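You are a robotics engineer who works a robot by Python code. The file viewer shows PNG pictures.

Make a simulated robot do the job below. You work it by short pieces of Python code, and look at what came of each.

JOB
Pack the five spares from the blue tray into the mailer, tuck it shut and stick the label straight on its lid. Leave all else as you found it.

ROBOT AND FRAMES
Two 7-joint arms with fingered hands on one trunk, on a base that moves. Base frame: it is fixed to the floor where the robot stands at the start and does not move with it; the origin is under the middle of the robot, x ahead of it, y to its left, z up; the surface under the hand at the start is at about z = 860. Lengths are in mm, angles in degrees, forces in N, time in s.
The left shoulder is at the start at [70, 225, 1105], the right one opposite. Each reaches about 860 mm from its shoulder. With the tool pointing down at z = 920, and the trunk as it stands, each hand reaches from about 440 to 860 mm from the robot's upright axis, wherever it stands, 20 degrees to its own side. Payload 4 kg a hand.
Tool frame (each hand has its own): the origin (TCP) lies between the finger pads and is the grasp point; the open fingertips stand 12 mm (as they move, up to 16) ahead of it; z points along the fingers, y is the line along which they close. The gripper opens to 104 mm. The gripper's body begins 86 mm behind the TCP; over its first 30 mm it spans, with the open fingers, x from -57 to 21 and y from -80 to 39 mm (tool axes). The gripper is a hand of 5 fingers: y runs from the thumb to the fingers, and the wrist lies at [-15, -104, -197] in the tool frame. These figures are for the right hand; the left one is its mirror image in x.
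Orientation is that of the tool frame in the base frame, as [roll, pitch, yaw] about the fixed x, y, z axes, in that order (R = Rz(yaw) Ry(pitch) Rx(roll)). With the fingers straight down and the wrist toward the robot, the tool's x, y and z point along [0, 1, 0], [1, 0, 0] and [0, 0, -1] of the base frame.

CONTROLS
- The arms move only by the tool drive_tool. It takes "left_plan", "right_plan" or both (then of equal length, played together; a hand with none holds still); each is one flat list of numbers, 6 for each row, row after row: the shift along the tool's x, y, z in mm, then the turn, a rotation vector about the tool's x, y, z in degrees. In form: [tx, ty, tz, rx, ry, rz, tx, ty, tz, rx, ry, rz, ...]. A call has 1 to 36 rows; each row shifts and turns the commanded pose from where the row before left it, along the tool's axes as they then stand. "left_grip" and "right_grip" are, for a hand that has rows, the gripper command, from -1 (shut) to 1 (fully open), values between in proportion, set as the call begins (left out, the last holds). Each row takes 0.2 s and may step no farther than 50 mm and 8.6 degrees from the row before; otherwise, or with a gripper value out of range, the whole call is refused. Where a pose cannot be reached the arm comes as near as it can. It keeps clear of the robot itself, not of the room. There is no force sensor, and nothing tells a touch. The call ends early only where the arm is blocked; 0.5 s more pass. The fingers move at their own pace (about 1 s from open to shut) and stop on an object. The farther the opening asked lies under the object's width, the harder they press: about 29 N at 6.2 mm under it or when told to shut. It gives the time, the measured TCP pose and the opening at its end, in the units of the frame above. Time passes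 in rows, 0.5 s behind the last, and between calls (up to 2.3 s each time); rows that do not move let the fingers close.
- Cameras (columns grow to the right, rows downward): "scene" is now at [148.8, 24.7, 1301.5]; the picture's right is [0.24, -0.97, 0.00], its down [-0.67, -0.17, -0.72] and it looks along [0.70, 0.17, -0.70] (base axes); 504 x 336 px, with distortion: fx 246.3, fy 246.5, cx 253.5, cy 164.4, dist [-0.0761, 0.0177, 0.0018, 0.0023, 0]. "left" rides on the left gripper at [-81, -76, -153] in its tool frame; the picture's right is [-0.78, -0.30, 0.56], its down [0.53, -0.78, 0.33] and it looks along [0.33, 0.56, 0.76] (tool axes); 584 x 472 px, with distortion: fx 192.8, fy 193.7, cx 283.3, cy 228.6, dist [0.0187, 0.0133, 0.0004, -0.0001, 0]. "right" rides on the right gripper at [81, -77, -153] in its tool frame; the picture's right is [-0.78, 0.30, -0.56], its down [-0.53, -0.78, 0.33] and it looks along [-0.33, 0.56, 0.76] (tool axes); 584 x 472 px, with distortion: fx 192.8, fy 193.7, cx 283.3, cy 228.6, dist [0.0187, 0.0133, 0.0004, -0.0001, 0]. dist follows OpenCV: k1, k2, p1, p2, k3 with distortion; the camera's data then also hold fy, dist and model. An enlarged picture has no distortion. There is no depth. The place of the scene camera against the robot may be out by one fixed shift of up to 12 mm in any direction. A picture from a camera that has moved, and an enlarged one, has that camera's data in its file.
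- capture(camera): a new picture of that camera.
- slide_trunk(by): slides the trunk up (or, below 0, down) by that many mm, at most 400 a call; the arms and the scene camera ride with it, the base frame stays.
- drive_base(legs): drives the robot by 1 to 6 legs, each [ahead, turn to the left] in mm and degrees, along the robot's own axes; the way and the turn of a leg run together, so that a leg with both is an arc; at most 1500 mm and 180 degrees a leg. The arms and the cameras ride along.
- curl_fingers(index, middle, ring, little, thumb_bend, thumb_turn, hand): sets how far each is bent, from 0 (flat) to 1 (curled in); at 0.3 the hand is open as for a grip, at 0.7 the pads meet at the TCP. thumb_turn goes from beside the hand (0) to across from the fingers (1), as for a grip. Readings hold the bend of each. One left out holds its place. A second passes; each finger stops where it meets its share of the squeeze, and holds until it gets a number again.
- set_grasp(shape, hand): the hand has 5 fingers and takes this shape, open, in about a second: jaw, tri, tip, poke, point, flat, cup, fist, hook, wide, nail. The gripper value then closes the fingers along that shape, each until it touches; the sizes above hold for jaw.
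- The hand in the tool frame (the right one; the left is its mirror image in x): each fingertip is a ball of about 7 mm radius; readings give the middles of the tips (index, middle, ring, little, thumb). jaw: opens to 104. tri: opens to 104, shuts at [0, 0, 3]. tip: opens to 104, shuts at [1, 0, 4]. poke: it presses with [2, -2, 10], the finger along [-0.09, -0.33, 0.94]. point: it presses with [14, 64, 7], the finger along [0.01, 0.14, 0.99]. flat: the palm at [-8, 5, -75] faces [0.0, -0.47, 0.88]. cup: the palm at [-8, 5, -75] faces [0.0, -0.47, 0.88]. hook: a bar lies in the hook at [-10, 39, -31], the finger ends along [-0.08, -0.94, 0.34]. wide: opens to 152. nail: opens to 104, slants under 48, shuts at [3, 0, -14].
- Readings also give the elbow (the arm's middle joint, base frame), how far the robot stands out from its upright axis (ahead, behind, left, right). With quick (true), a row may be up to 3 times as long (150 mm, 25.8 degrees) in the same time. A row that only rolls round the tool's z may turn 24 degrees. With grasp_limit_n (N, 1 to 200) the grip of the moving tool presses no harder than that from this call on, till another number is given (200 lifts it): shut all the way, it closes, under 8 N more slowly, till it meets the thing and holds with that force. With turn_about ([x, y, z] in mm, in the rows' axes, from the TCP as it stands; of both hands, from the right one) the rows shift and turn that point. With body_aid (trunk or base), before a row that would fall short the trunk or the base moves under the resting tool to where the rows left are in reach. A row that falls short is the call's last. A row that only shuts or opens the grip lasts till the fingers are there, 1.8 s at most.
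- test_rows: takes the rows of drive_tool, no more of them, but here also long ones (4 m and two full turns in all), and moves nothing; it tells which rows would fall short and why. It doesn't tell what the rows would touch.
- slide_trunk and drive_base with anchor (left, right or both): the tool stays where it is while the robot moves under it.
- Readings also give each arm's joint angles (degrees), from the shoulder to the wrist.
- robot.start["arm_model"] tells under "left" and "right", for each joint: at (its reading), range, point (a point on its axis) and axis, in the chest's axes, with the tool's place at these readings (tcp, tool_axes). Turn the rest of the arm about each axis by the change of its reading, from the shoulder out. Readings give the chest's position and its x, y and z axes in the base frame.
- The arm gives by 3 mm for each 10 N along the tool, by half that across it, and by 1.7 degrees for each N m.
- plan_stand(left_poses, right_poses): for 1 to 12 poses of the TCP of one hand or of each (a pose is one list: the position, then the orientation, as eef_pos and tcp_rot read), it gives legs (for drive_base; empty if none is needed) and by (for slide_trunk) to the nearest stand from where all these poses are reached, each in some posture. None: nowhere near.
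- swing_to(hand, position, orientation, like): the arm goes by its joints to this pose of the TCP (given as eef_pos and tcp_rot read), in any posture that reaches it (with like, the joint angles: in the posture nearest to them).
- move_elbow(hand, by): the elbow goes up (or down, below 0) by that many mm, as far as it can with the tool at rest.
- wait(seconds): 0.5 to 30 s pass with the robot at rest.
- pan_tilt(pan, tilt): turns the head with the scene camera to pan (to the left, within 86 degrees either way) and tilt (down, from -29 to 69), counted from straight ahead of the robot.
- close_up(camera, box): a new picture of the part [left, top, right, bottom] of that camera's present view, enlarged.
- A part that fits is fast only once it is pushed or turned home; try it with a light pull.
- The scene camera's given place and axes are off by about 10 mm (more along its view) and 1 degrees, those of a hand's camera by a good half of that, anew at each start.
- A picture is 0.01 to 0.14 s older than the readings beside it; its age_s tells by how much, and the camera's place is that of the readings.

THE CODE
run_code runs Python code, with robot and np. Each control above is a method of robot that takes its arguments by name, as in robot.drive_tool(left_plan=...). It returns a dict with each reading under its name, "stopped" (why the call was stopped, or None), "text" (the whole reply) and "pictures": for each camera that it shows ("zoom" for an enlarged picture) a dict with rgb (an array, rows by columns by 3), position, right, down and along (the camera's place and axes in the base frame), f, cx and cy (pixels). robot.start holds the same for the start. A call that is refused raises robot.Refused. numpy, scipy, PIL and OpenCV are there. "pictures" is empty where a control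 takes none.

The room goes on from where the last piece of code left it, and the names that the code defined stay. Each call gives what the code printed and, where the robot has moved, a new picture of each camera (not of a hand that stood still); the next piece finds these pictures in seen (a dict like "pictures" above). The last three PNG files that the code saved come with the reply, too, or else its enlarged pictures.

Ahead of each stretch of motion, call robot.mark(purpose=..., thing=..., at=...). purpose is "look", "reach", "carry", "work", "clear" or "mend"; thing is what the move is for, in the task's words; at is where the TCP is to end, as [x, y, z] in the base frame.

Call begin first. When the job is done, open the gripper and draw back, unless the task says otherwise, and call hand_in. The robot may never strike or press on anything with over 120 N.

Request:
begin()

```text
The code runs in /workdir/runs/start0.
time_s: 0.0
left_eef_pos: [494.8, 305.4, 1030.6]
left_tcp_rot: [179.9, 0.1, 90.0]
left_width: 103.8
left_shape: jaw
left_bend: [0.3, 0.3, 0.3, 0.3, 0.3, 0.97]
left_fingertips: [[-5.8, 58.1, 2.9], [11.4, 59.1, 4.1], [27.7, 59.7, 0.0], [42.8, 56.7, -19.0], [0.1, -58.9, 1.5]]
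left_joint angles: [52.6, 46.7, -12.7, 119.8, 55.1, -115.0, 32.9]
left_elbow: [266.1, 461.6, 980.4]
right_eef_pos: [522.7, -205.0, 1046.6]
right_tcp_rot: [-179.9, 0.0, 90.0]
right_width: 103.2
right_shape: jaw
right_bend: [0.3, 0.3, 0.3, 0.3, 0.3, 0.97]
right_fingertips: [[5.4, 58.2, 3.1], [-10.6, 58.1, 4.3], [-27.7, 59.4, 0.6], [-41.9, 57.3, -19.0], [0.2, -59.8, 2.7]]
right_joint angles: [68.6, 37.7, -33.6, 115.6, 53.2, -115.2, 46.8]
right_elbow: [325.3, -418.0, 1025.8]
trunk travel left (down, up): [-600.0, 340.0]
robot x, y, heading: [-0.5, 2.6, 0.1]
stands out: [599.0, 270.0, 543.0, 497.0]
chest position: [0.3, 0.1, 1104.8]
chest axes: [[1.0, 0.0, -0.0002], [0.0, 1.0, 0.0], [0.0002, 0.0, 1.0]]
head pan, tilt: [14.0, 44.0]
at 0 s; pictures: scene, right, left
```

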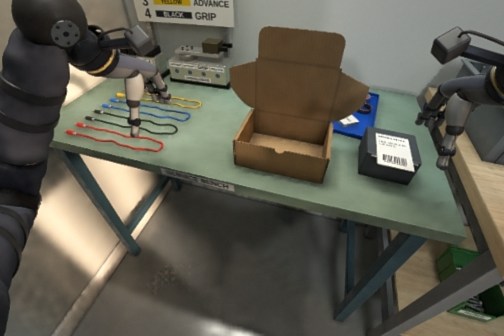

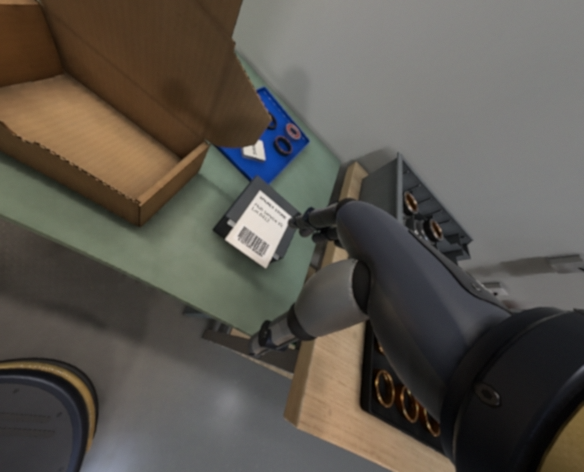

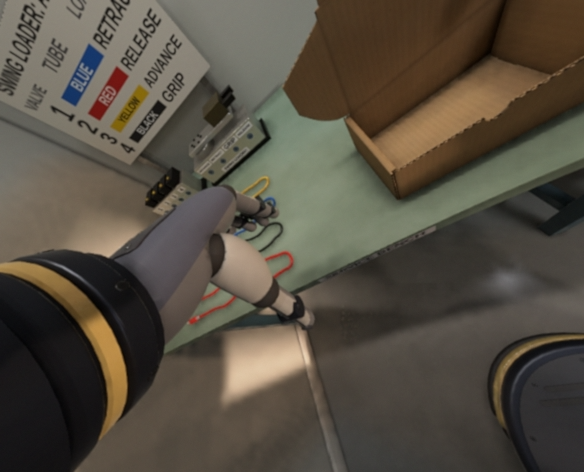

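```python
import numpy as np, cv2, json
from PIL import Image
print(robot.start.keys())
for k,v in robot.start['pictures'].items():
    print(k,{a:b for a,b in v.items() if a!='rgb'})
print(robot.start['arm_model'])
def save(p,name): Image.fromarray(np.asarray(p['rgb']).astype(np.uint8)).save(name)
z1=robot.close_up(camera='scene',box=[220,15,390,195]); print(z1['text'])
save(z1['pictures']['zoom'],'z1.png')
z2=robot.close_up(camera='scene',box=[320,80,440,195]); save(z2['pictures']['zoom'],'z2.png')
z3=robot.close_up(camera='right',box=[200,70,330,200]); save(z3['pictures']['zoom'],'z3.png')
print({a:b for a,b in z3['pictures']['zoom'].items() if a!='rgb'}, z3['pictures']['zoom']['rgb'].shape)
```

```text
dict_keys(['stopped', 'text', 'time_s', 'left_eef_pos', 'left_tcp_rot', 'left_width', 'left_shape', 'left_bend', 'left_fingertips', 'left_joint angles', 'left_elbow', 'right_eef_pos', 'right_tcp_rot', 'right_width', 'right_shape', 'right_bend', 'right_fingertips', 'right_joint angles', 'right_elbow', 'trunk travel left (down, up)', 'robot x, y, heading', 'stands out', 'chest position', 'chest axes', 'head pan, tilt', 'pictures', 'arm_model'])
scene {'position': array([ 148.8,   24.7, 1301.5]), 'right': array([ 0.2423, -0.9702,  0.    ]), 'down': array([-0.6744, -0.1684, -0.7189]), 'along': array([ 0.6975,  0.1742, -0.6951]), 'f': 246.3, 'cx': 253.5, 'cy': 164.4, 'fy': 246.5, 'dist': array([-0.0761,  0.0177,  0.0018,  0.0023,  0.    ]), 'model': 'radial', 'age_s': 0.096}
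right {'position': array([ 445.7, -122.9, 1199.4]), 'right': array([ 0.2959, -0.7752,  0.5582]), 'down': array([-0.777 , -0.5352, -0.3313]), 'along': array([ 0.5556, -0.3358, -0.7607]), 'f': 192.8, 'cx': 283.3, 'cy': 228.6, 'fy': 193.7, 'dist': array([ 0.0187,  0.0133,  0.0004, -0.0001,  0.    ]), 'model': 'radial', 'age_s': 0.103}
left {'position': array([ 418.6,  225.6, 1181.3]), 'right': array([-0.2952, -0.7757, -0.5578]), 'down': array([-0.7767,  0.5348, -0.3326]), 'along': array([ 0.5563,  0.3351, -0.7604]), 'f': 192.8, 'cx': 283.3, 'cy': 228.6, 'fy': 193.7, 'dist': array([ 0.0187,  0.0133,  0.0004, -0.0001,  0.    ]), 'model': 'radial', 'age_s': 0.098}
{'left': {'at': [52.62, 46.7, -12.66, 119.8, 55.06, -115.02, 32.9], 'range': [[-66.0, 170.0], [-23.0, 147.0], [-147.0, 147.0], [2.0, 144.0], [-164.0, 164.0], [-115.0, 115.0], [-172.0, 172.0]], 'point': [[69.8, 155.0, 0.1], [69.8, 225.0, 0.1], [123.8, 297.0, -41.1], [264.0, 462.1, -123.7], [315.7, 424.4, -45.3], [390.1, 320.7, 122.5], [423.2, 320.7, 78.6]], 'axis': [[0.0, -1.0, 0.0], [0.607, 0.0, 0.7947], [-0.545, -0.7278, 0.4162], [0.4313, -0.6691, -0.6052], [-0.353, 0.4922, -0.7957], [-0.4337, -0.8396, -0.327], [-0.6019, -0.0001, 0.7986]], 'slides': [False, False, False, False, False, False, False], 'tcp': [494.6, 305.7, -74.8], 'tool_axes': [[-0.0001, 1.0, 0.0], [1.0, 0.0001, 0.0001], [0.0001, 0.0, -1.0]]}, 'right': {'at': [68.62, 37.74, -33.61, 115.61, 53.15, -115.17, 46.76], 'range': [[-66.0, 170.0], [-23.0, 147.0], [-147.0, 147.0], [2.0, 144.0], [-164.0, 164.0], [-115.0, 115.0], [-172.0, 172.0]], 'point': [[69.8, -155.0, 0.1], [69.8, -225.0, 0.1], [142.7, -285.6, -28.5], [325.2, -418.3, -82.0], [367.6, -360.1, -10.9], [418.2, -221.2, 139.4], [451.3, -221.2, 95.4]], 'axis': [[0.0, -1.0, 0.0], [-0.3644, 0.0, -0.9312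], [0.7364, -0.6121, -0.2882], [-0.273, -0.6586, 0.7012], [0.2399, 0.6592, 0.7126], [0.5818, -0.6853, 0.4381], [0.6014, -0.0002, -0.799]], 'slides': [False, False, False, False, False, False, False], 'tcp': [522.5, -206.2, -57.9], 'tool_axes': [[0.0004, 1.0, 0.0], [1.0, -0.0004, -0.0005], [-0.0005, 0.0, -1.0]]}}
1.77 times; it has an f, cx and cy of its own
{'position': array([ 445.7, -122.9, 1199.4]), 'right': array([ 0.2959, -0.7752,  0.5582]), 'down': array([-0.777 , -0.5352, -0.3313]), 'along': array([ 0.5556, -0.3358, -0.7607]), 'f': 722.0, 'cx': 359.8, 'cy': 581.1, 'age_s': 0.103} (475, 584, 3)
at 0 s; pictures: z1.png, z2.png, z3.png
```

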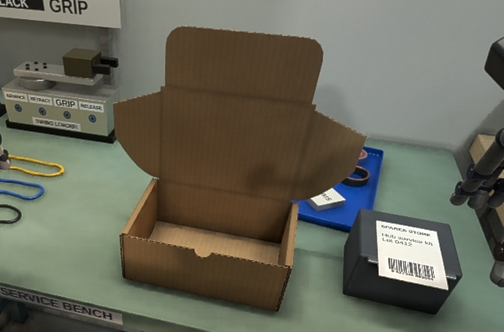

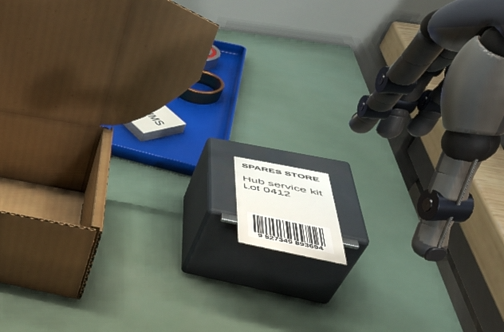

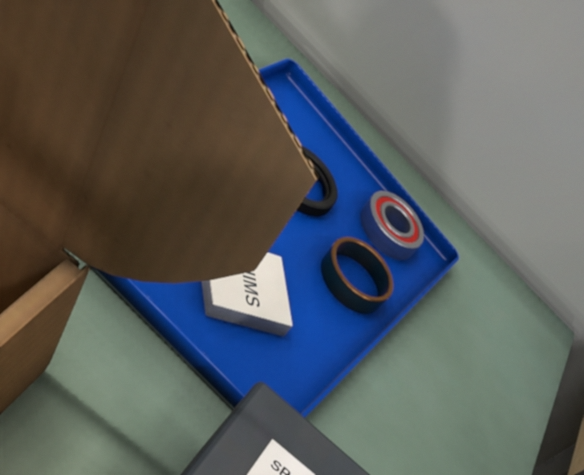

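```python
from scipy.spatial.transform import Rotation as Ro
np.set_printoptions(precision=1,suppress=True)
PICS={}
def zoom(cam,box,name,scale=2):
    p=robot.close_up(camera=cam,box=box)['pictures']['zoom']
    PICS[name]=p
    im=Image.fromarray(np.asarray(p['rgb']).astype(np.uint8))
    if scale!=1: im=im.resize((im.width*scale,im.height*scale),Image.BICUBIC)
    im.save(name+'.png'); p['scale']=scale
    return p
def ray(p,u,v):
    s=p.get('scale',1)
    u=(u+0.5)/s-0.5; v=(v+0.5)/s-0.5
    if 'dist' in p:
        K=np.array([[p['f'],0,p['cx']],[0,p.get('fy',p['f']),p['cy']],[0,0,1.]])
        x,y=cv2.undistortPoints(np.array([[[u,v]]],float),K,np.array(p['dist']))[0,0]
    else:
        x=(u-p['cx'])/p['f']; y=(v-p['cy'])/p.get('fy',p['f'])
    d=np.array(p['right'])*x+np.array(p['down'])*y+np.array(p['along'])
    return np.array(p['position'],float),d/np.linalg.norm(d)
def onz(p,u,v,z):
    o,d=ray(p,u,v); return o+d*(z-o[2])/d[2]
def proj(p,P):
    P=np.atleast_2d(np.array(P,float))-np.array(p['position'])
    c=np.stack([P@np.array(p['right']),P@np.array(p['down']),P@np.array(p['along'])],1)
    K=np.array([[p['f'],0,p['cx']],[0,p.get('fy',p['f']),p['cy']],[0,0,1.]])
    uv=cv2.projectPoints(c,np.zeros(3),np.zeros(3),K,np.array(p.get('dist',np.zeros(5)),float))[0][:,0]
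    s=p.get('scale',1)
    return (uv+0.5)*s-0.5
def tri(*obs):
    A=np.zeros((3,3));b=np.zeros(3);R=[]
    for p,u,v in obs:
        o,d=ray(p,u,v);M=np.eye(3)-np.outer(d,d);A+=M;b+=M@o;R.append((o,M))
    X=np.linalg.solve(A,b)
    return X,[round(float(np.linalg.norm(M@(X-o))),1) for o,M in R]
zoom('scene',[215,15,385,195],'s_box')
zoom('right',[0,0,290,235],'r_box')
zoom('left',[270,0,584,235],'l_box')
```

```text
at 0 s; pictures: s_box.png, r_box.png, l_box.png
```

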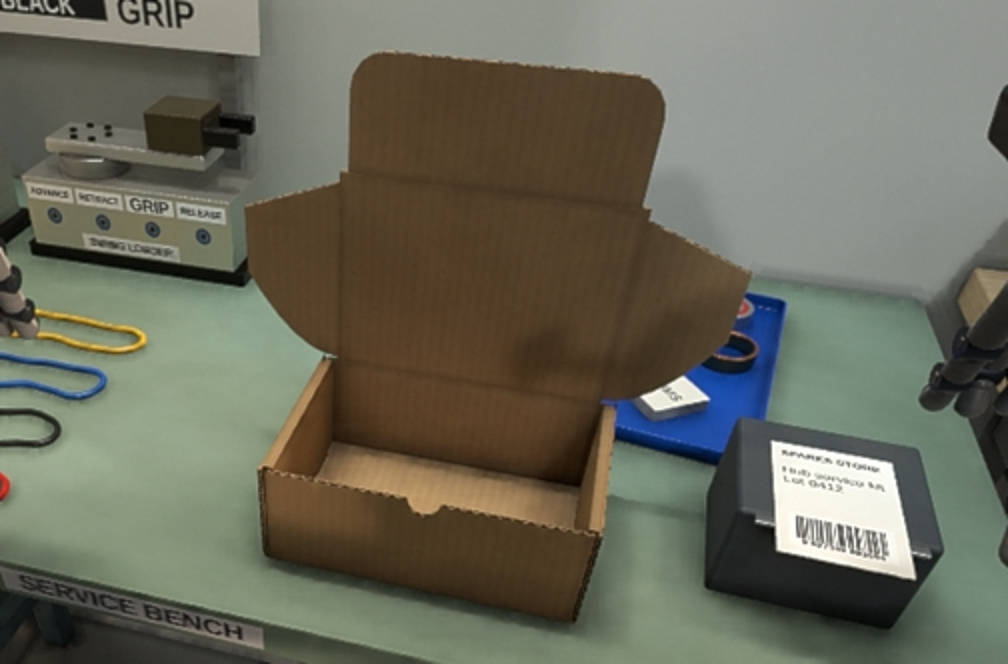

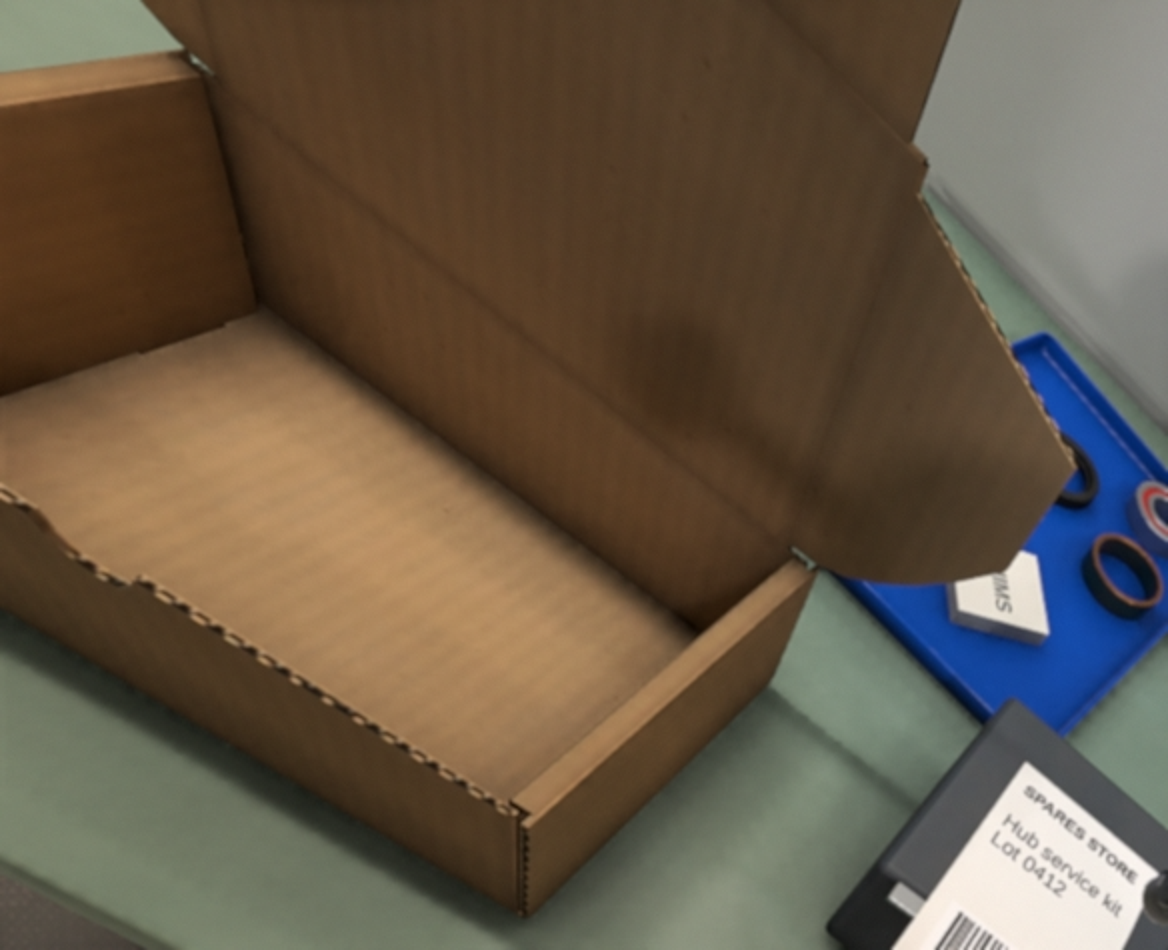

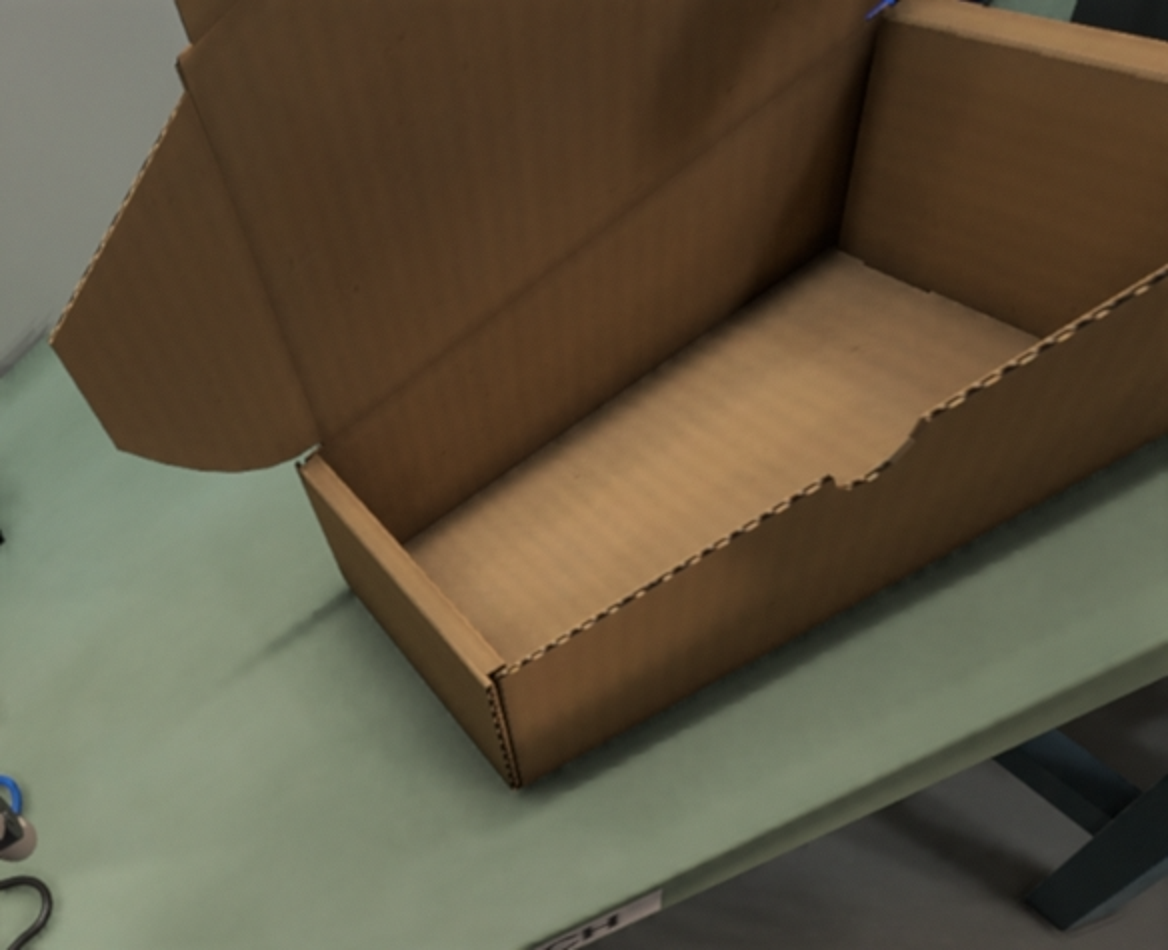

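```python
S,Rr,L=PICS['s_box'],PICS['r_box'],PICS['l_box']
pts={
'FLtop':[(S,260,469),(L,490,682)],
'FLbot':[(S,266,556),(L,516,789)],
'FRtop':[(S,603,536),(Rr,526,822)],
'FRbot':[(S,575,623),(Rr,524,917)],
'BLtop':[(S,323,359),(L,298,464),(Rr,186,52)],
'BLtop_lr':[(L,298,464),(Rr,186,52)],
'BRtop':[(S,616,407),(Rr,815,568)],
'BLfloor':[(S,331,443),(Rr,260,305)],
'lidTL':[(S,341,172),(L,178,62)],
'lidTR':[(S,651,209),(Rr,927,160)],
'wingL':[(S,246,208),(L,50,343)],
'wingR':[(S,751,272),(Rr,1075,465)],
'notchR':[(S,442,504),(L,922,418),(Rr,135,578)],
'notchR_lr':[(L,922,418),(Rr,135,578)],
'notchL':[(S,406,498),(L,829,477)],
'labelTL':[(S,772,441),(Rr,1026,762)],
'blockBL':[(S,738,418),(Rr,1012,700)],
'shim':[(S,710,400),(Rr,1048,634)],
}
for k,o in pts.items(): print(k,*tri(*o))
for z in (855,860,865):
    print(z,onz(S,266,556,z),onz(L,516,789,z),onz(S,575,623,z),onz(Rr,524,917,z),onz(Rr,770,688,z),onz(L,350,590,z))
zoom('scene',[345,115,435,195],'s_lab')
zoom('right',[200,165,320,275],'r_lab')
zoom('right',[215,80,315,185],'r_tray')
```

```text
FLtop [553.4 171.  963.2] [1.7, 1.7]
FLbot [555.8 170.7 886.7] [3.3, 3.3]
FRtop [548.6 -47.1 947.9] [10.1, 10.1]
FRbot [547.6 -46.4 871.8] [10.6, 10.6]
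BLtop [706.5 163.  943.2] [10.3, 3.8, 7.4]
BLtop_lr [707.4 158.4 939.2] [2.0, 2.0]
BRtop [706.4 -53.5 933.4] [9.9, 9.9]
BLfloor [711.8 162.9 858.1] [8.9, 8.9]
lidTL [ 686.7  153.8 1090. ] [6.0, 6.0]
lidTR [ 728.5  -39.8 1069.1] [6.4, 6.4]
wingL [ 677.   215.  1066.6] [4.9, 4.9]
wingR [ 724.7 -114.2 1034.6] [9.9, 9.9]
notchR [559.1  51.9 943. ] [9.0, 3.3, 11.6]
notchR_lr [559.   47.9 936.9] [6.6, 6.6]
notchL [556.5  79.8 954.2] [0.0, 0.0]
labelTL [ 677.3 -158.4  945. ] [11.8, 11.8]
blockBL [ 712.2 -142.   935.2] [12.5, 12.5]
shim [ 841.9 -149.   865.9] [12.2, 12.2]
855 [583.1 183.5 855. ] [573.8 162.3 855. ] [571.4 -40.4 855. ] [546.8 -52.5 855. ] [692.3 -63.9 855. ] [712.9 158.  855. ]
860 [578.2 181.7 860. ] [571.4 163.2 860. ] [566.6 -39.6 860. ] [545.3 -53.5 860. ] [688.7 -64.8 860. ] [708.4 159.1 860. ]
865 [573.3 179.9 865. ] [569.  164.2 865. ] [561.9 -38.9 865. ] [543.9 -54.6 865. ] [685.1 -65.6 865. ] [703.9 160.1 865. ]
at 0 s; pictures: s_lab.png, r_lab.png, r_tray.png
```

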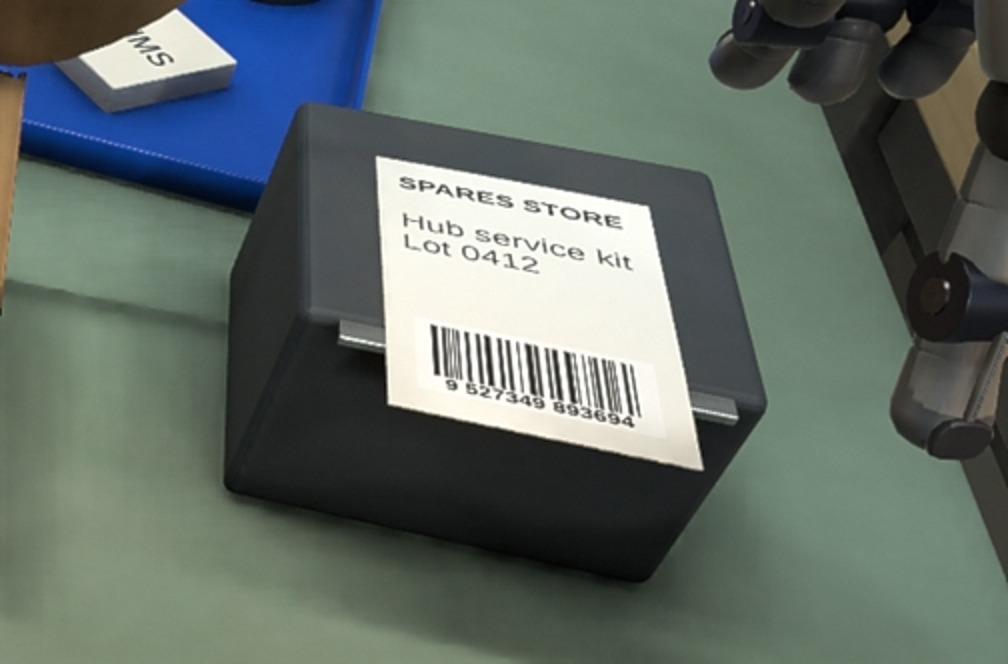

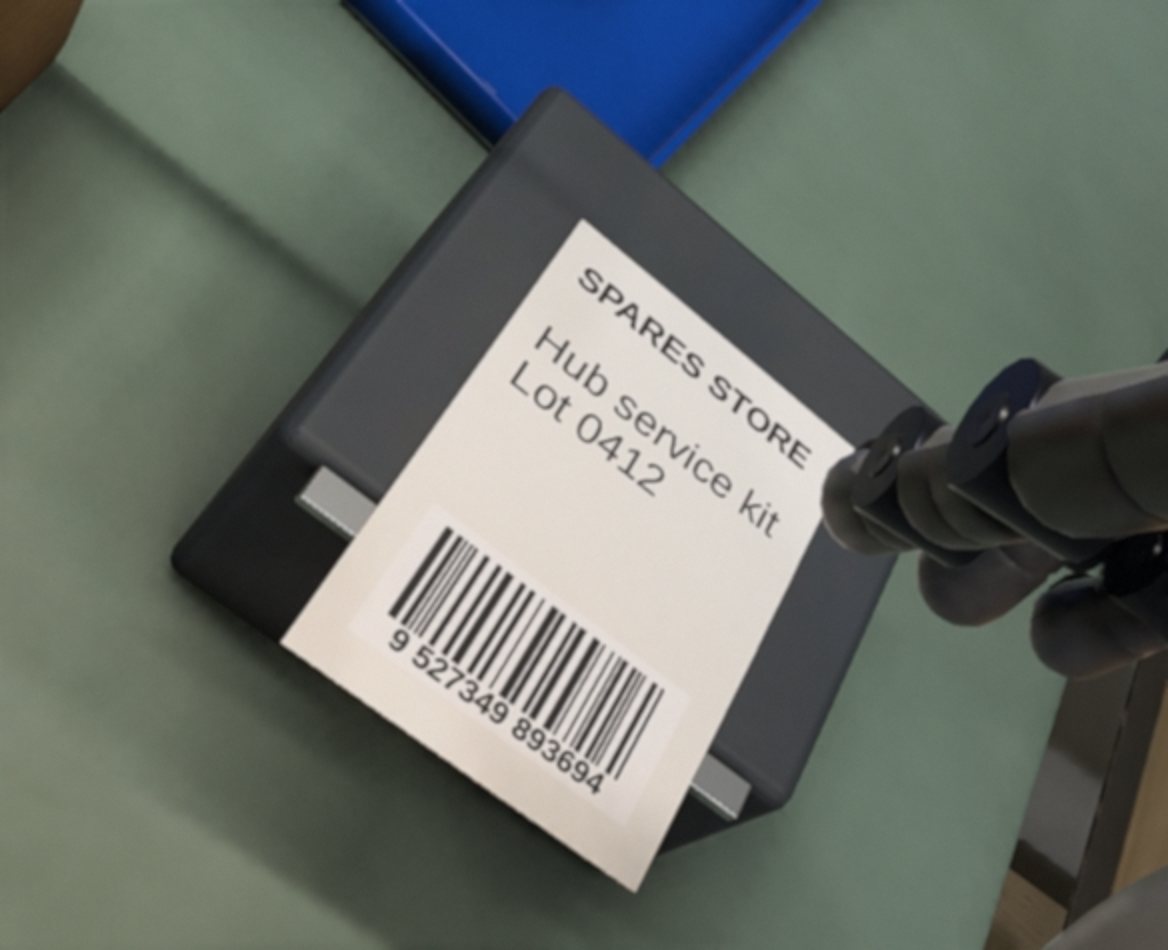

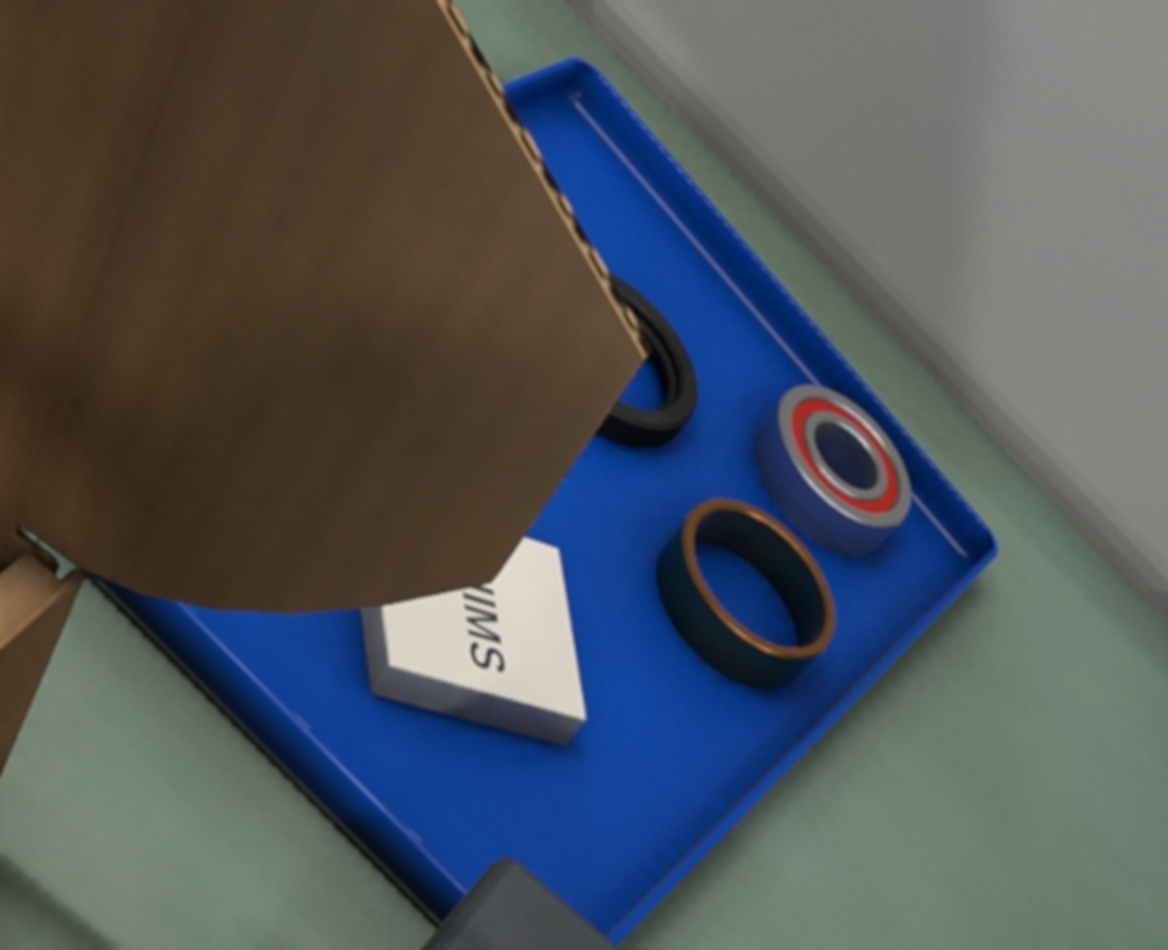

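```python
ST=dict(robot.start)
def Rm(rpy): return Ro.from_euler('xyz',rpy,degrees=True).as_matrix()
def pose(r,h): return np.array(r[h+'_eef_pos'],float),Rm(r[h+'_tcp_rot'])
def tips(r,h):
    p,R=pose(r,h); return p+np.array(r[h+'_fingertips'])@R.T
def draw(p,name,P,col=(0,255,0),rad=None,lines=None,out=None):
    s=p.get('scale',1)
    im=cv2.resize(np.asarray(p['rgb']).astype(np.uint8),None,fx=s,fy=s,interpolation=cv2.INTER_CUBIC).copy()
    if P is not None and len(P):
        uv=proj(p,P)
        for (u,v),X in zip(uv,np.atleast_2d(P)):
            d=(np.array(X)-p['position'])@p['along']
            if d<=0: continue
            cv2.circle(im,(int(round(u)),int(round(v))),2,col,-1)
            if rad: cv2.circle(im,(int(round(u)),int(round(v))),int(rad*p['f']*s/d),col,1)
    for ln in (lines or []):
        uv=proj(p,ln); cv2.polylines(im,[np.round(uv*8).astype(np.int32)],False,(255,255,0),1,cv2.LINE_AA,3)
    Image.fromarray(im).save(name+'.png')
p=zoom('scene',[105,70,205,145],'s_lh'); draw(p,'s_lh',tips(ST,'left'),rad=7)
p=zoom('scene',[390,100,490,175],'s_rh'); draw(p,'s_rh',tips(ST,'right'),rad=7)
p=zoom('right',[220,190,420,370],'r_rh'); draw(p,'r_rh',tips(ST,'right'),rad=7)
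print(tips(ST,'left'),tips(ST,'right'))
```

```text
[[ 552.9  299.6 1027.8]
 [ 553.9  316.8 1026.6]
 [ 554.5  333.1 1030.7]
 [ 551.5  348.2 1049.6]
 [ 435.9  305.5 1029. ]] [[ 580.9 -199.6 1043.4]
 [ 580.8 -215.6 1042.2]
 [ 582.1 -232.7 1045.9]
 [ 580.  -246.9 1065.5]
 [ 462.9 -204.8 1044. ]]
at 0 s; pictures: s_lh.png, s_rh.png, r_rh.png
```

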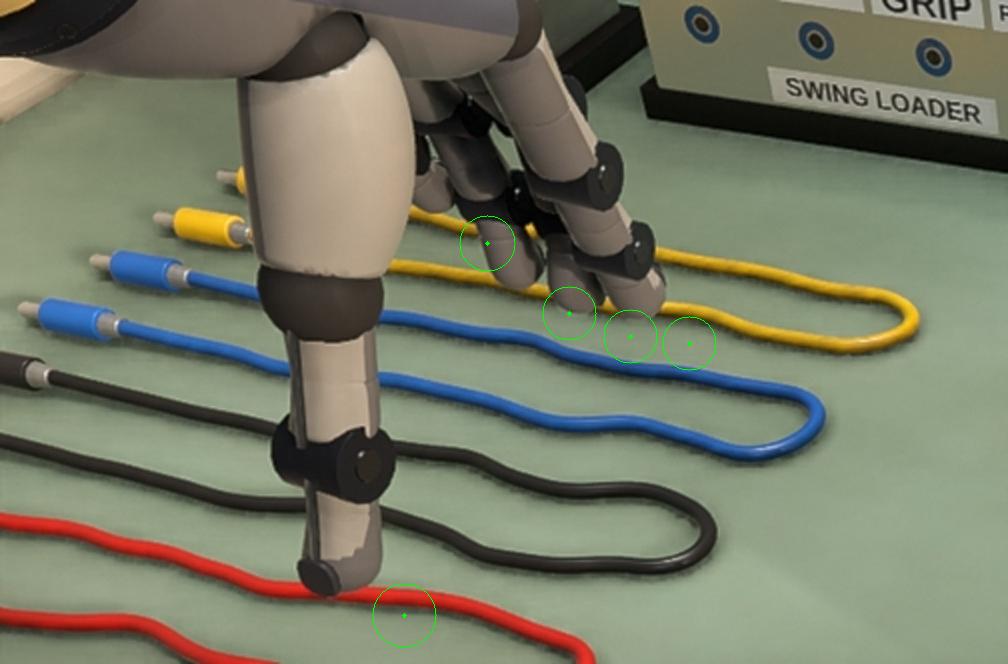

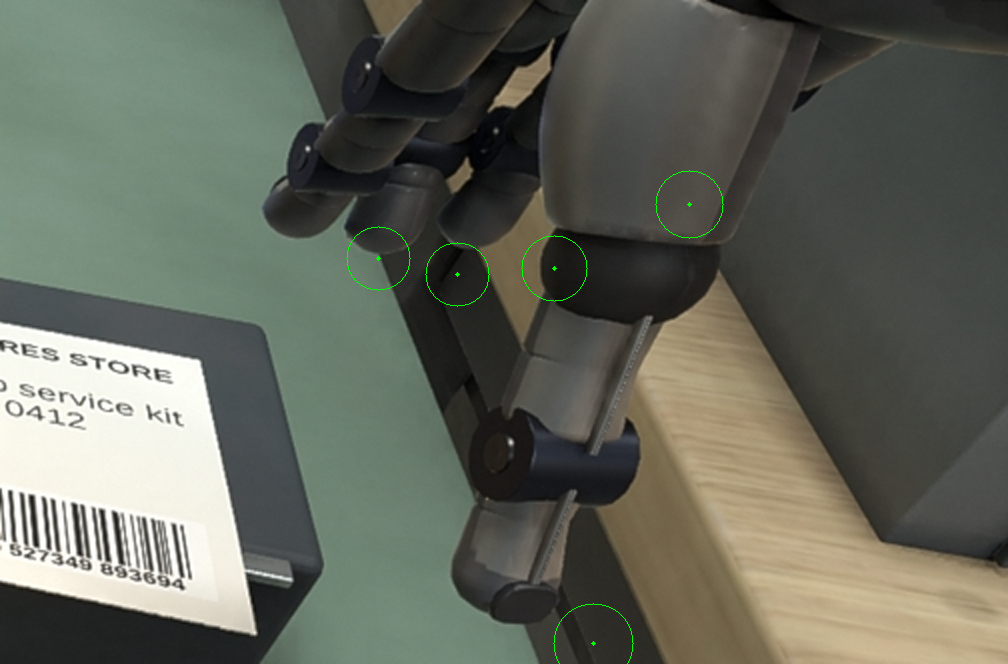

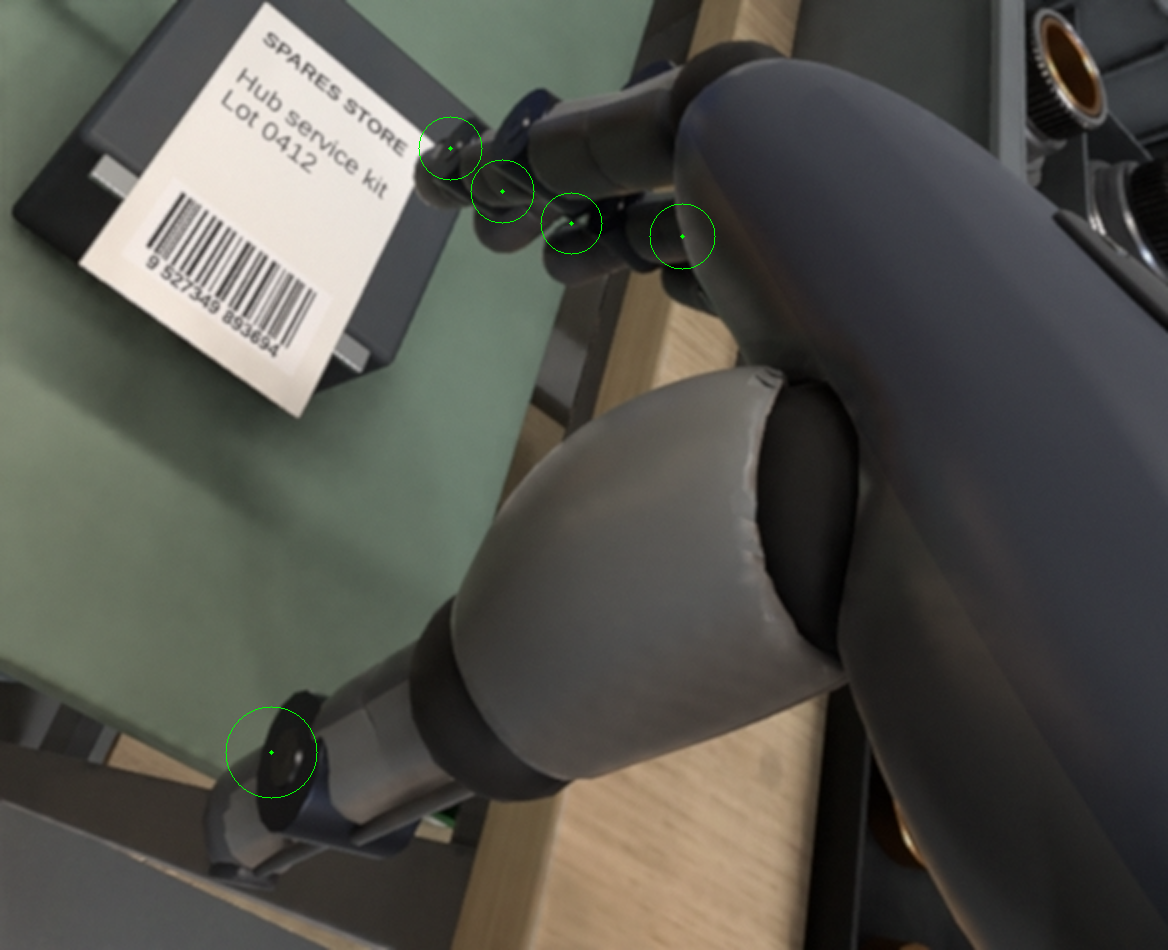

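```python
p=zoom('left',[170,170,370,350],'l_lh'); draw(p,'l_lh',tips(ST,'left'),rad=7)
p=zoom('left',[140,60,320,210],'l_ld')
p=zoom('scene',[130,0,270,100],'s_ld')
```

```text
at 0 s; pictures: l_lh.png, l_ld.png, s_ld.png
```

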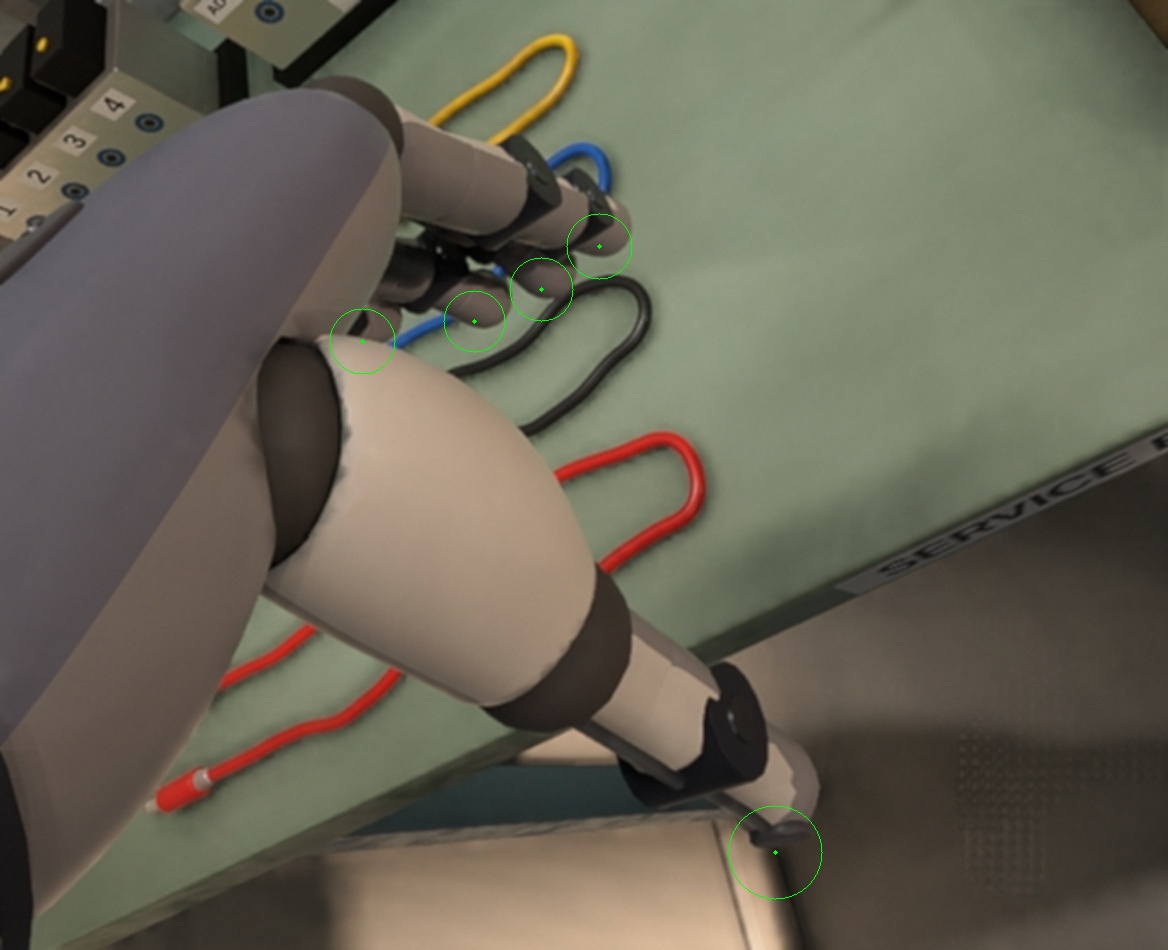

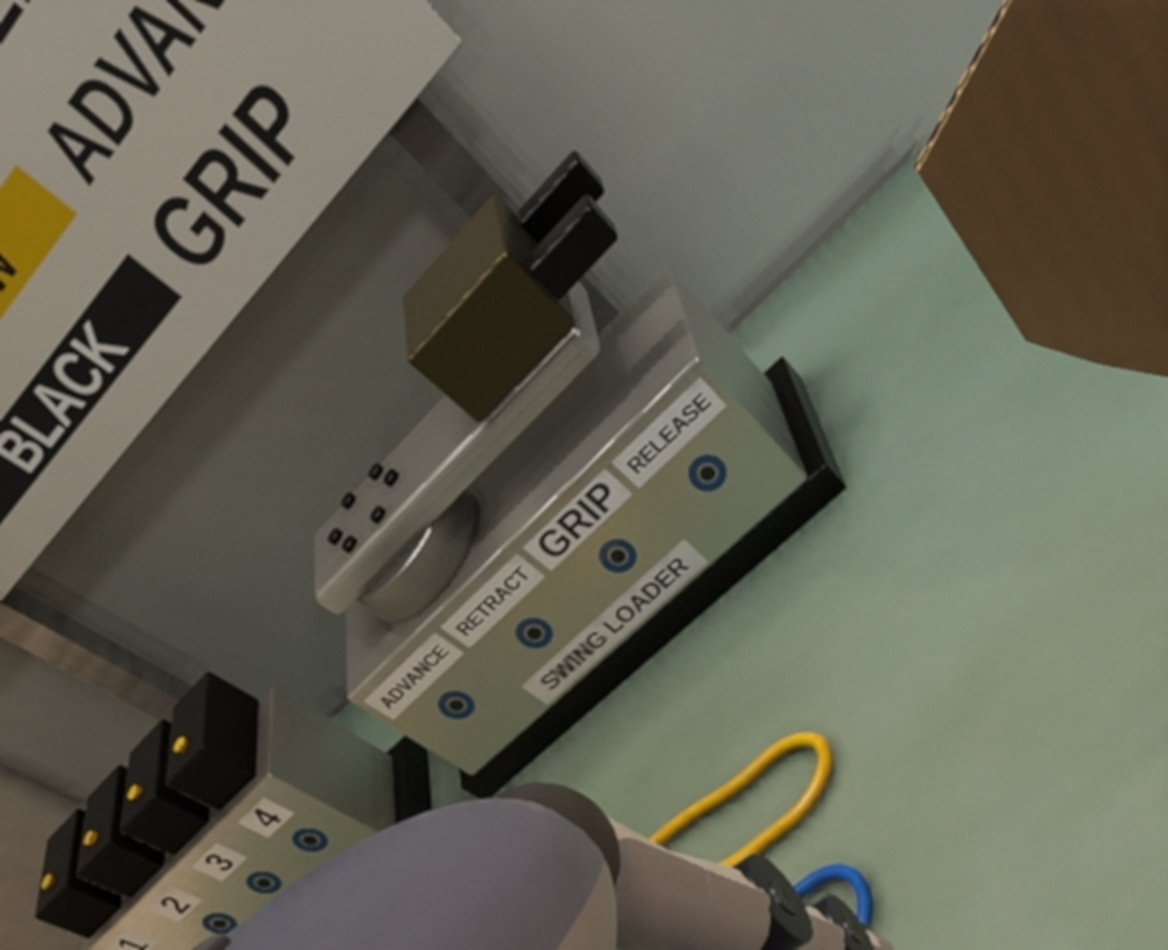

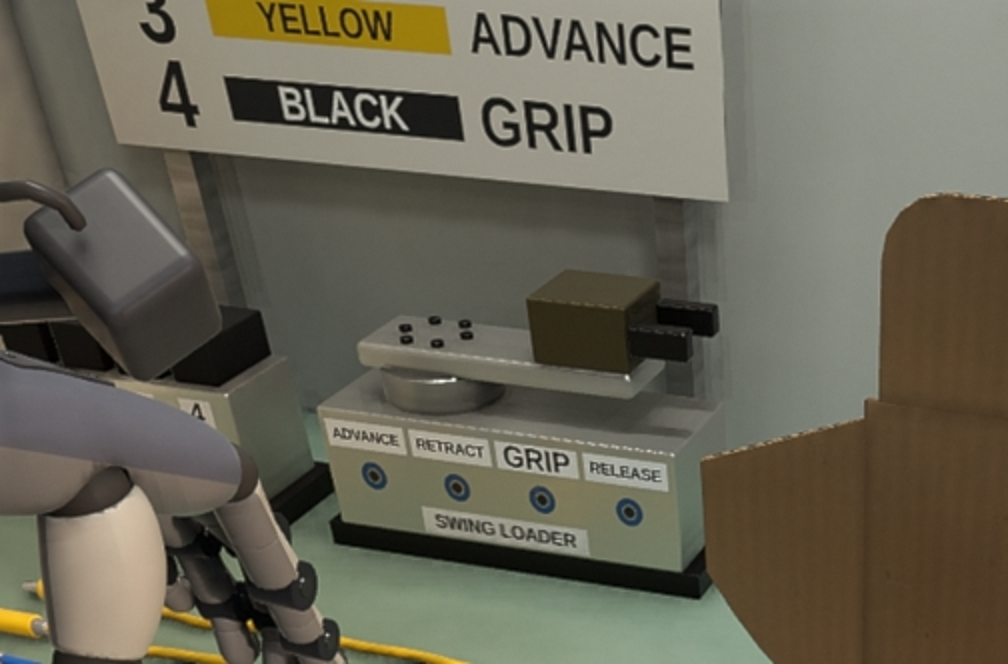

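```python
from scipy.optimize import least_squares
CAMOF={}
def camof(name):
    return CAMOF.get(name) or {'s':'scene','r':'right','l':'left'}[name[0]]
CORR={c:np.zeros(6) for c in ('scene','right','left')}
def corrected(p,c):
    A=np.stack([p['right'],p['down'],p['along']],1).astype(float)
    U,_,Vt=np.linalg.svd(A);A=U@Vt
    B=A@Ro.from_rotvec(np.radians(c[3:])).as_matrix()
    q=dict(p); q['position']=np.array(p['position'])+A@c[:3]; q['right'],q['down'],q['along']=B.T
    return q
def C(name): return corrected(PICS[name],CORR[camof(name)])
OBS=[]  # pic, pt, u,v, sigma(px in shown picture)
def ob(pt,*a,sig=2.0):
    for pic,u,v in a: OBS.append((pic,pt,u,v,sig))
KNOWN={}
tl,tr=tips(ST,'left'),tips(ST,'right')
for i,n in enumerate('imrlt'): KNOWN['L0'+n]=tl[i];KNOWN['R0'+n]=tr[i]
ob('L0i',('s_lh',638,286),('l_lh',602,223),sig=5);ob('L0m',('s_lh',575,284),('l_lh',545,267),sig=5);ob('L0r',('s_lh',514,262),('l_lh',480,298),sig=5);ob('L0t',('s_lh',347,558),('l_lh',776,786),sig=7)
ob('R0i',('s_rh',296,205),('r_rh',447,177),sig=5);ob('R0m',('s_rh',378,220),('r_rh',505,220),sig=5);ob('R0r',('s_rh',472,216),('r_rh',574,253),sig=5);ob('R0t',('s_rh',495,570),('r_rh',250,815),sig=7)
ob('FLtop',('s_box',260,469),('l_box',490,682),sig=3)
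ob('FLbot',('s_box',266,556),('l_box',516,789),sig=3)
ob('FRtop',('s_box',603,536),('r_box',526,822),sig=3)
ob('FRbot',('s_box',575,623),('r_box',524,917),sig=3)
ob('BLtop',('s_box',323,359),('l_box',298,464),('r_box',186,52),sig=3)
ob('BRtop',('s_box',616,407),('r_box',815,568),sig=3)
ob('BLfloor',('s_box',331,443),('r_box',260,305),sig=3)
ob('lidTL',('s_box',341,172),('l_box',178,62));ob('lidTR',('s_box',651,209),('r_box',927,160))
ob('wingL',('s_box',246,208),('l_box',50,343),('l_ld',917,168),('s_ld',701,461));ob('wingR',('s_box',751,272),('r_box',1075,465))
ob('notchR',('s_box',442,504),('l_box',922,418),('r_box',135,578),sig=3);ob('notchL',('s_box',406,498),('l_box',829,477),sig=3)
ob('labTL',('s_lab',376,156),('r_lab',583,219));ob('labBL',('s_lab',387,403),('r_lab',280,641));ob('labBR',('s_lab',703,470),('r_lab',636,892))
ob('barL',('s_lab',338,343),('r_lab',296,499),sig=3);ob('barR',('s_lab',737,423),('r_lab',735,819),sig=3)
ob('blkFLb',('s_lab',226,488),('r_lab',172,565),sig=5)
ob('shimA',('s_lab',236,63),('r_tray',585,719));ob('shimB',('s_lab',109,88),('r_tray',388,665),sig=3)
ob('trayBR',('s_box',785,300),('r_tray',997,548),sig=4)
ob('so1',('s_ld',374,476),('l_ld',456,705));ob('so2',('s_ld',457,487),('l_ld',534,633));ob('so3',('s_ld',542,499),('l_ld',617,555));ob('so4',('s_ld',629,512),('l_ld',707,473))
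ob('signBR',('s_ld',728,202),('l_ld',461,40));ob('blkR',('s_ld',464,141),('l_ld',181,296));ob('yelR',('s_ld',451,55),('l_ld',76,213))
ob('ldbase',('s_ld',700,599),('l_ld',846,486),sig=3)
ONTABLE={'FLbot':0,'FRbot':0,'ldbase':0,'BLfloor':3}
SAMEZ=[('FLtop','FRtop','BLtop','BRtop'),('so1','so2','so3','so4'),('lidTL','lidTR'),('notchL','notchR')]
PT={}
def normed(pic,u,v):
    p=PICS[pic]; o,d=ray(p,u,v); c=np.array([d@p['right'],d@p['down'],d@p['along']]); return c[:2]/c[2]
def bundle(verbose=True):
    global ZT
    names=sorted({o[1] for o in OBS}); idx={n:i for i,n in enumerate(names)}
    X0=[]
    for n in names:
        if n in KNOWN: X0.append(KNOWN[n])
        elif n in PT: X0.append(PT[n])
        else: X0.append(tri(*[(C(o[0]),o[2],o[3]) for o in OBS if o[1]==n])[0])
    cams=['scene','right','left']
    x0=np.concatenate([CORR[c] for c in cams]+[[860.]]+X0)
    nm=[normed(o[0],o[2],o[3]) for o in OBS]
    pics=sorted({o[0] for o in OBS})
    def f(x,split=False):
        cc={c:x[6*i:6*i+6] for i,c in enumerate(cams)}; X=x[19:].reshape(-1,3); r=[]
        Q={n:corrected(PICS[n],cc[camof(n)]) for n in pics}
        for o,m in zip(OBS,nm):
            q=Q[o[0]]; d=X[idx[o[1]]]-q['position']; z=d@q['along']
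            r+=list((np.array([d@q['right'],d@q['down']])/z-m)*q['f']*q.get('scale',1)/o[4])
        if split: return np.array(r).reshape(-1,2)
        r+=list(cc['scene']/np.array([9,9,11,.8,.8,.8]))+list(cc['right']/np.array([4,4,5,.5,.5,.5]))+list(cc['left']/np.array([4,4,5,.5,.5,.5]))
        r.append((x[18]-860)/5)
        for n in names:
            if n in KNOWN: r+=list((X[idx[n]]-KNOWN[n])/1.0)
            if n in ONTABLE: r.append((X[idx[n]][2]-x[18]-ONTABLE[n])/1.0)
        for g in SAMEZ:
            for a in g[1:]: r.append((X[idx[a]][2]-X[idx[g[0]]][2])/1.0)
        return np.array(r)
    s=least_squares(f,x0,loss='soft_l1',f_scale=1.5)
    for i,c in enumerate(cams): CORR[c]=s.x[6*i:6*i+6]
    ZT=s.x[18]
    for n in names: PT[n]=s.x[19:].reshape(-1,3)[idx[n]]
    if verbose:
        print('cost',s.cost,'ZT',ZT); 
        for c in cams: print(c,np.round(CORR[c],2).tolist())
        r=f(s.x,True)
        print('big',[(o[0],o[1],np.round(a*o[4],1).tolist()) for o,a in zip(OBS,r) if np.linalg.norm(a)>1.5])
bundle()
for n in PT:
    if n not in KNOWN: print(n,PT[n])
```

```text
cost 10.846873835481114 ZT 859.9294181764395
scene [6.83, 11.9, -2.45, -0.12, 0.72, -0.02]
right [0.79, -5.03, 6.57, 0.22, 0.04, -0.36]
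left [-0.83, 5.82, -9.74, 0.17, 0.19, 0.37]
big []
BLfloor [703.  147.2 862.8]
BLtop [708.  154.6 938.3]
BRtop [696.2 -62.7 938.6]
FLbot [563.4 161.6 860. ]
FLtop [563.4 161.7 938.6]
FRbot [552.2 -54.8 860. ]
FRtop [552.4 -55.  938.8]
barL [ 597.3 -150.1  930.8]
barR [ 590.  -250.8  930.4]
blkFLb [ 607.4 -142.6  859.7]
blkR [1094.9  483.9 1059.3]
labBL [ 572.  -159.5  933.2]
labBR [ 566.  -236.2  932.8]
labTL [ 686.2 -169.3  933.9]
ldbase [944.1 299.1 859.9]
lidTL [ 704.5  143.7 1078.8]
lidTR [ 695.5  -51.1 1079.1]
notchL [558.6  65.1 937.9]
notchR [557.7  42.5 937.8]
shimA [ 828.5 -155.8  872.5]
shimB [ 799.5 -109.2  871.6]
signBR [1087.7  316.  1039.7]
so1 [952.8 507.3 909.6]
so2 [950.2 451.6 909.7]
so3 [947.8 395.8 909.7]
so4 [944.2 339.9 909.6]
trayBR [1026.  -241.5  874.1]
wingL [ 709.1  211.8 1047.2]
wingR [ 690.4 -118.9 1048.7]
yelR [1094.7  483.9 1103.3]
at 0 s; pictures: none, as the robot has not moved
```

```python
T=C('r_tray')
print('tray corners',onz(T,578,60,874),onz(T,997,548,874),'front edge',onz(T,85,572,874),onz(T,465,893,874),'right edge',onz(T,612,935,874),'left edge',onz(T,506,87,874))
print('shim',[onz(T,u,v,872) for u,v in [(585,719),(388,665),(557,546),(381,605)]])
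p=zoom('scene',[335,85,385,125],'s_tray')
PICS['s0']=dict(ST['pictures']['scene']);PICS['r0']=dict(ST['pictures']['right']);PICS['l0']=dict(ST['pictures']['left'])
s0=C('s0')
print('legs',[onz(s0,u,v,0) for u,v in [(340,320),(133,254),(400,335)]])
print('table edge',[onz(s0,u,v,860) for u,v in [(52,138),(250,187),(464,238),(428,100)]])
r0=C('r0');l0=C('l0')
for z in (150,250,300): print(z,'base',[onz(r0,u,v,z) for u,v in [(0,358),(60,363),(95,400),(98,440)]])
p=zoom('scene',[252,168,504,336],'s_floor')
p=zoom('right',[0,236,292,472],'r_floor')
```

```text
tray corners [1063.9  -48.6  874. ] [1026.  -241.6  874. ] front edge [760.1 -48.5 874. ] [ 752.4 -152.9  874. ] right edge [ 771.1 -188.4  874. ] left edge [1023.2  -39.7  874. ]
shim [array([ 829.1, -155.7,  872. ]), array([ 798.8, -109.4,  872. ]), array([ 876. , -125.7,  872. ]), array([813.9, -99.9, 872. ])]
legs [array([ 523.6, -319.3,    0. ]), array([580.3, 802.5,   0. ]), array([ 518.9, -590.4,    0. ])]
table edge [array([542. , 729.5, 860. ]), array([502.1, 106.8, 860. ]), array([ 473. , -347.7,  860. ]), array([1068.4, -429.9,  860. ])]
150 base [array([263.8, 101.7, 150. ]), array([274.6, -22.4, 150. ]), array([ 209.5, -173.9,  150. ]), array([ 131.5, -250.7,  150. ])]
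250 base [array([281.9,  80.2, 250. ]), array([291.7, -32. , 250. ]), array([ 232.8, -169. ,  250. ]), array([ 162.3, -238.5,  250. ])]
300 base [array([291. ,  69.5, 300. ]), array([300.2, -36.8, 300. ]), array([ 244.4, -166.6,  300. ]), array([ 177.6, -232.4,  300. ])]
at 0 s; pictures: s_tray.png, s_floor.png, r_floor.png
```

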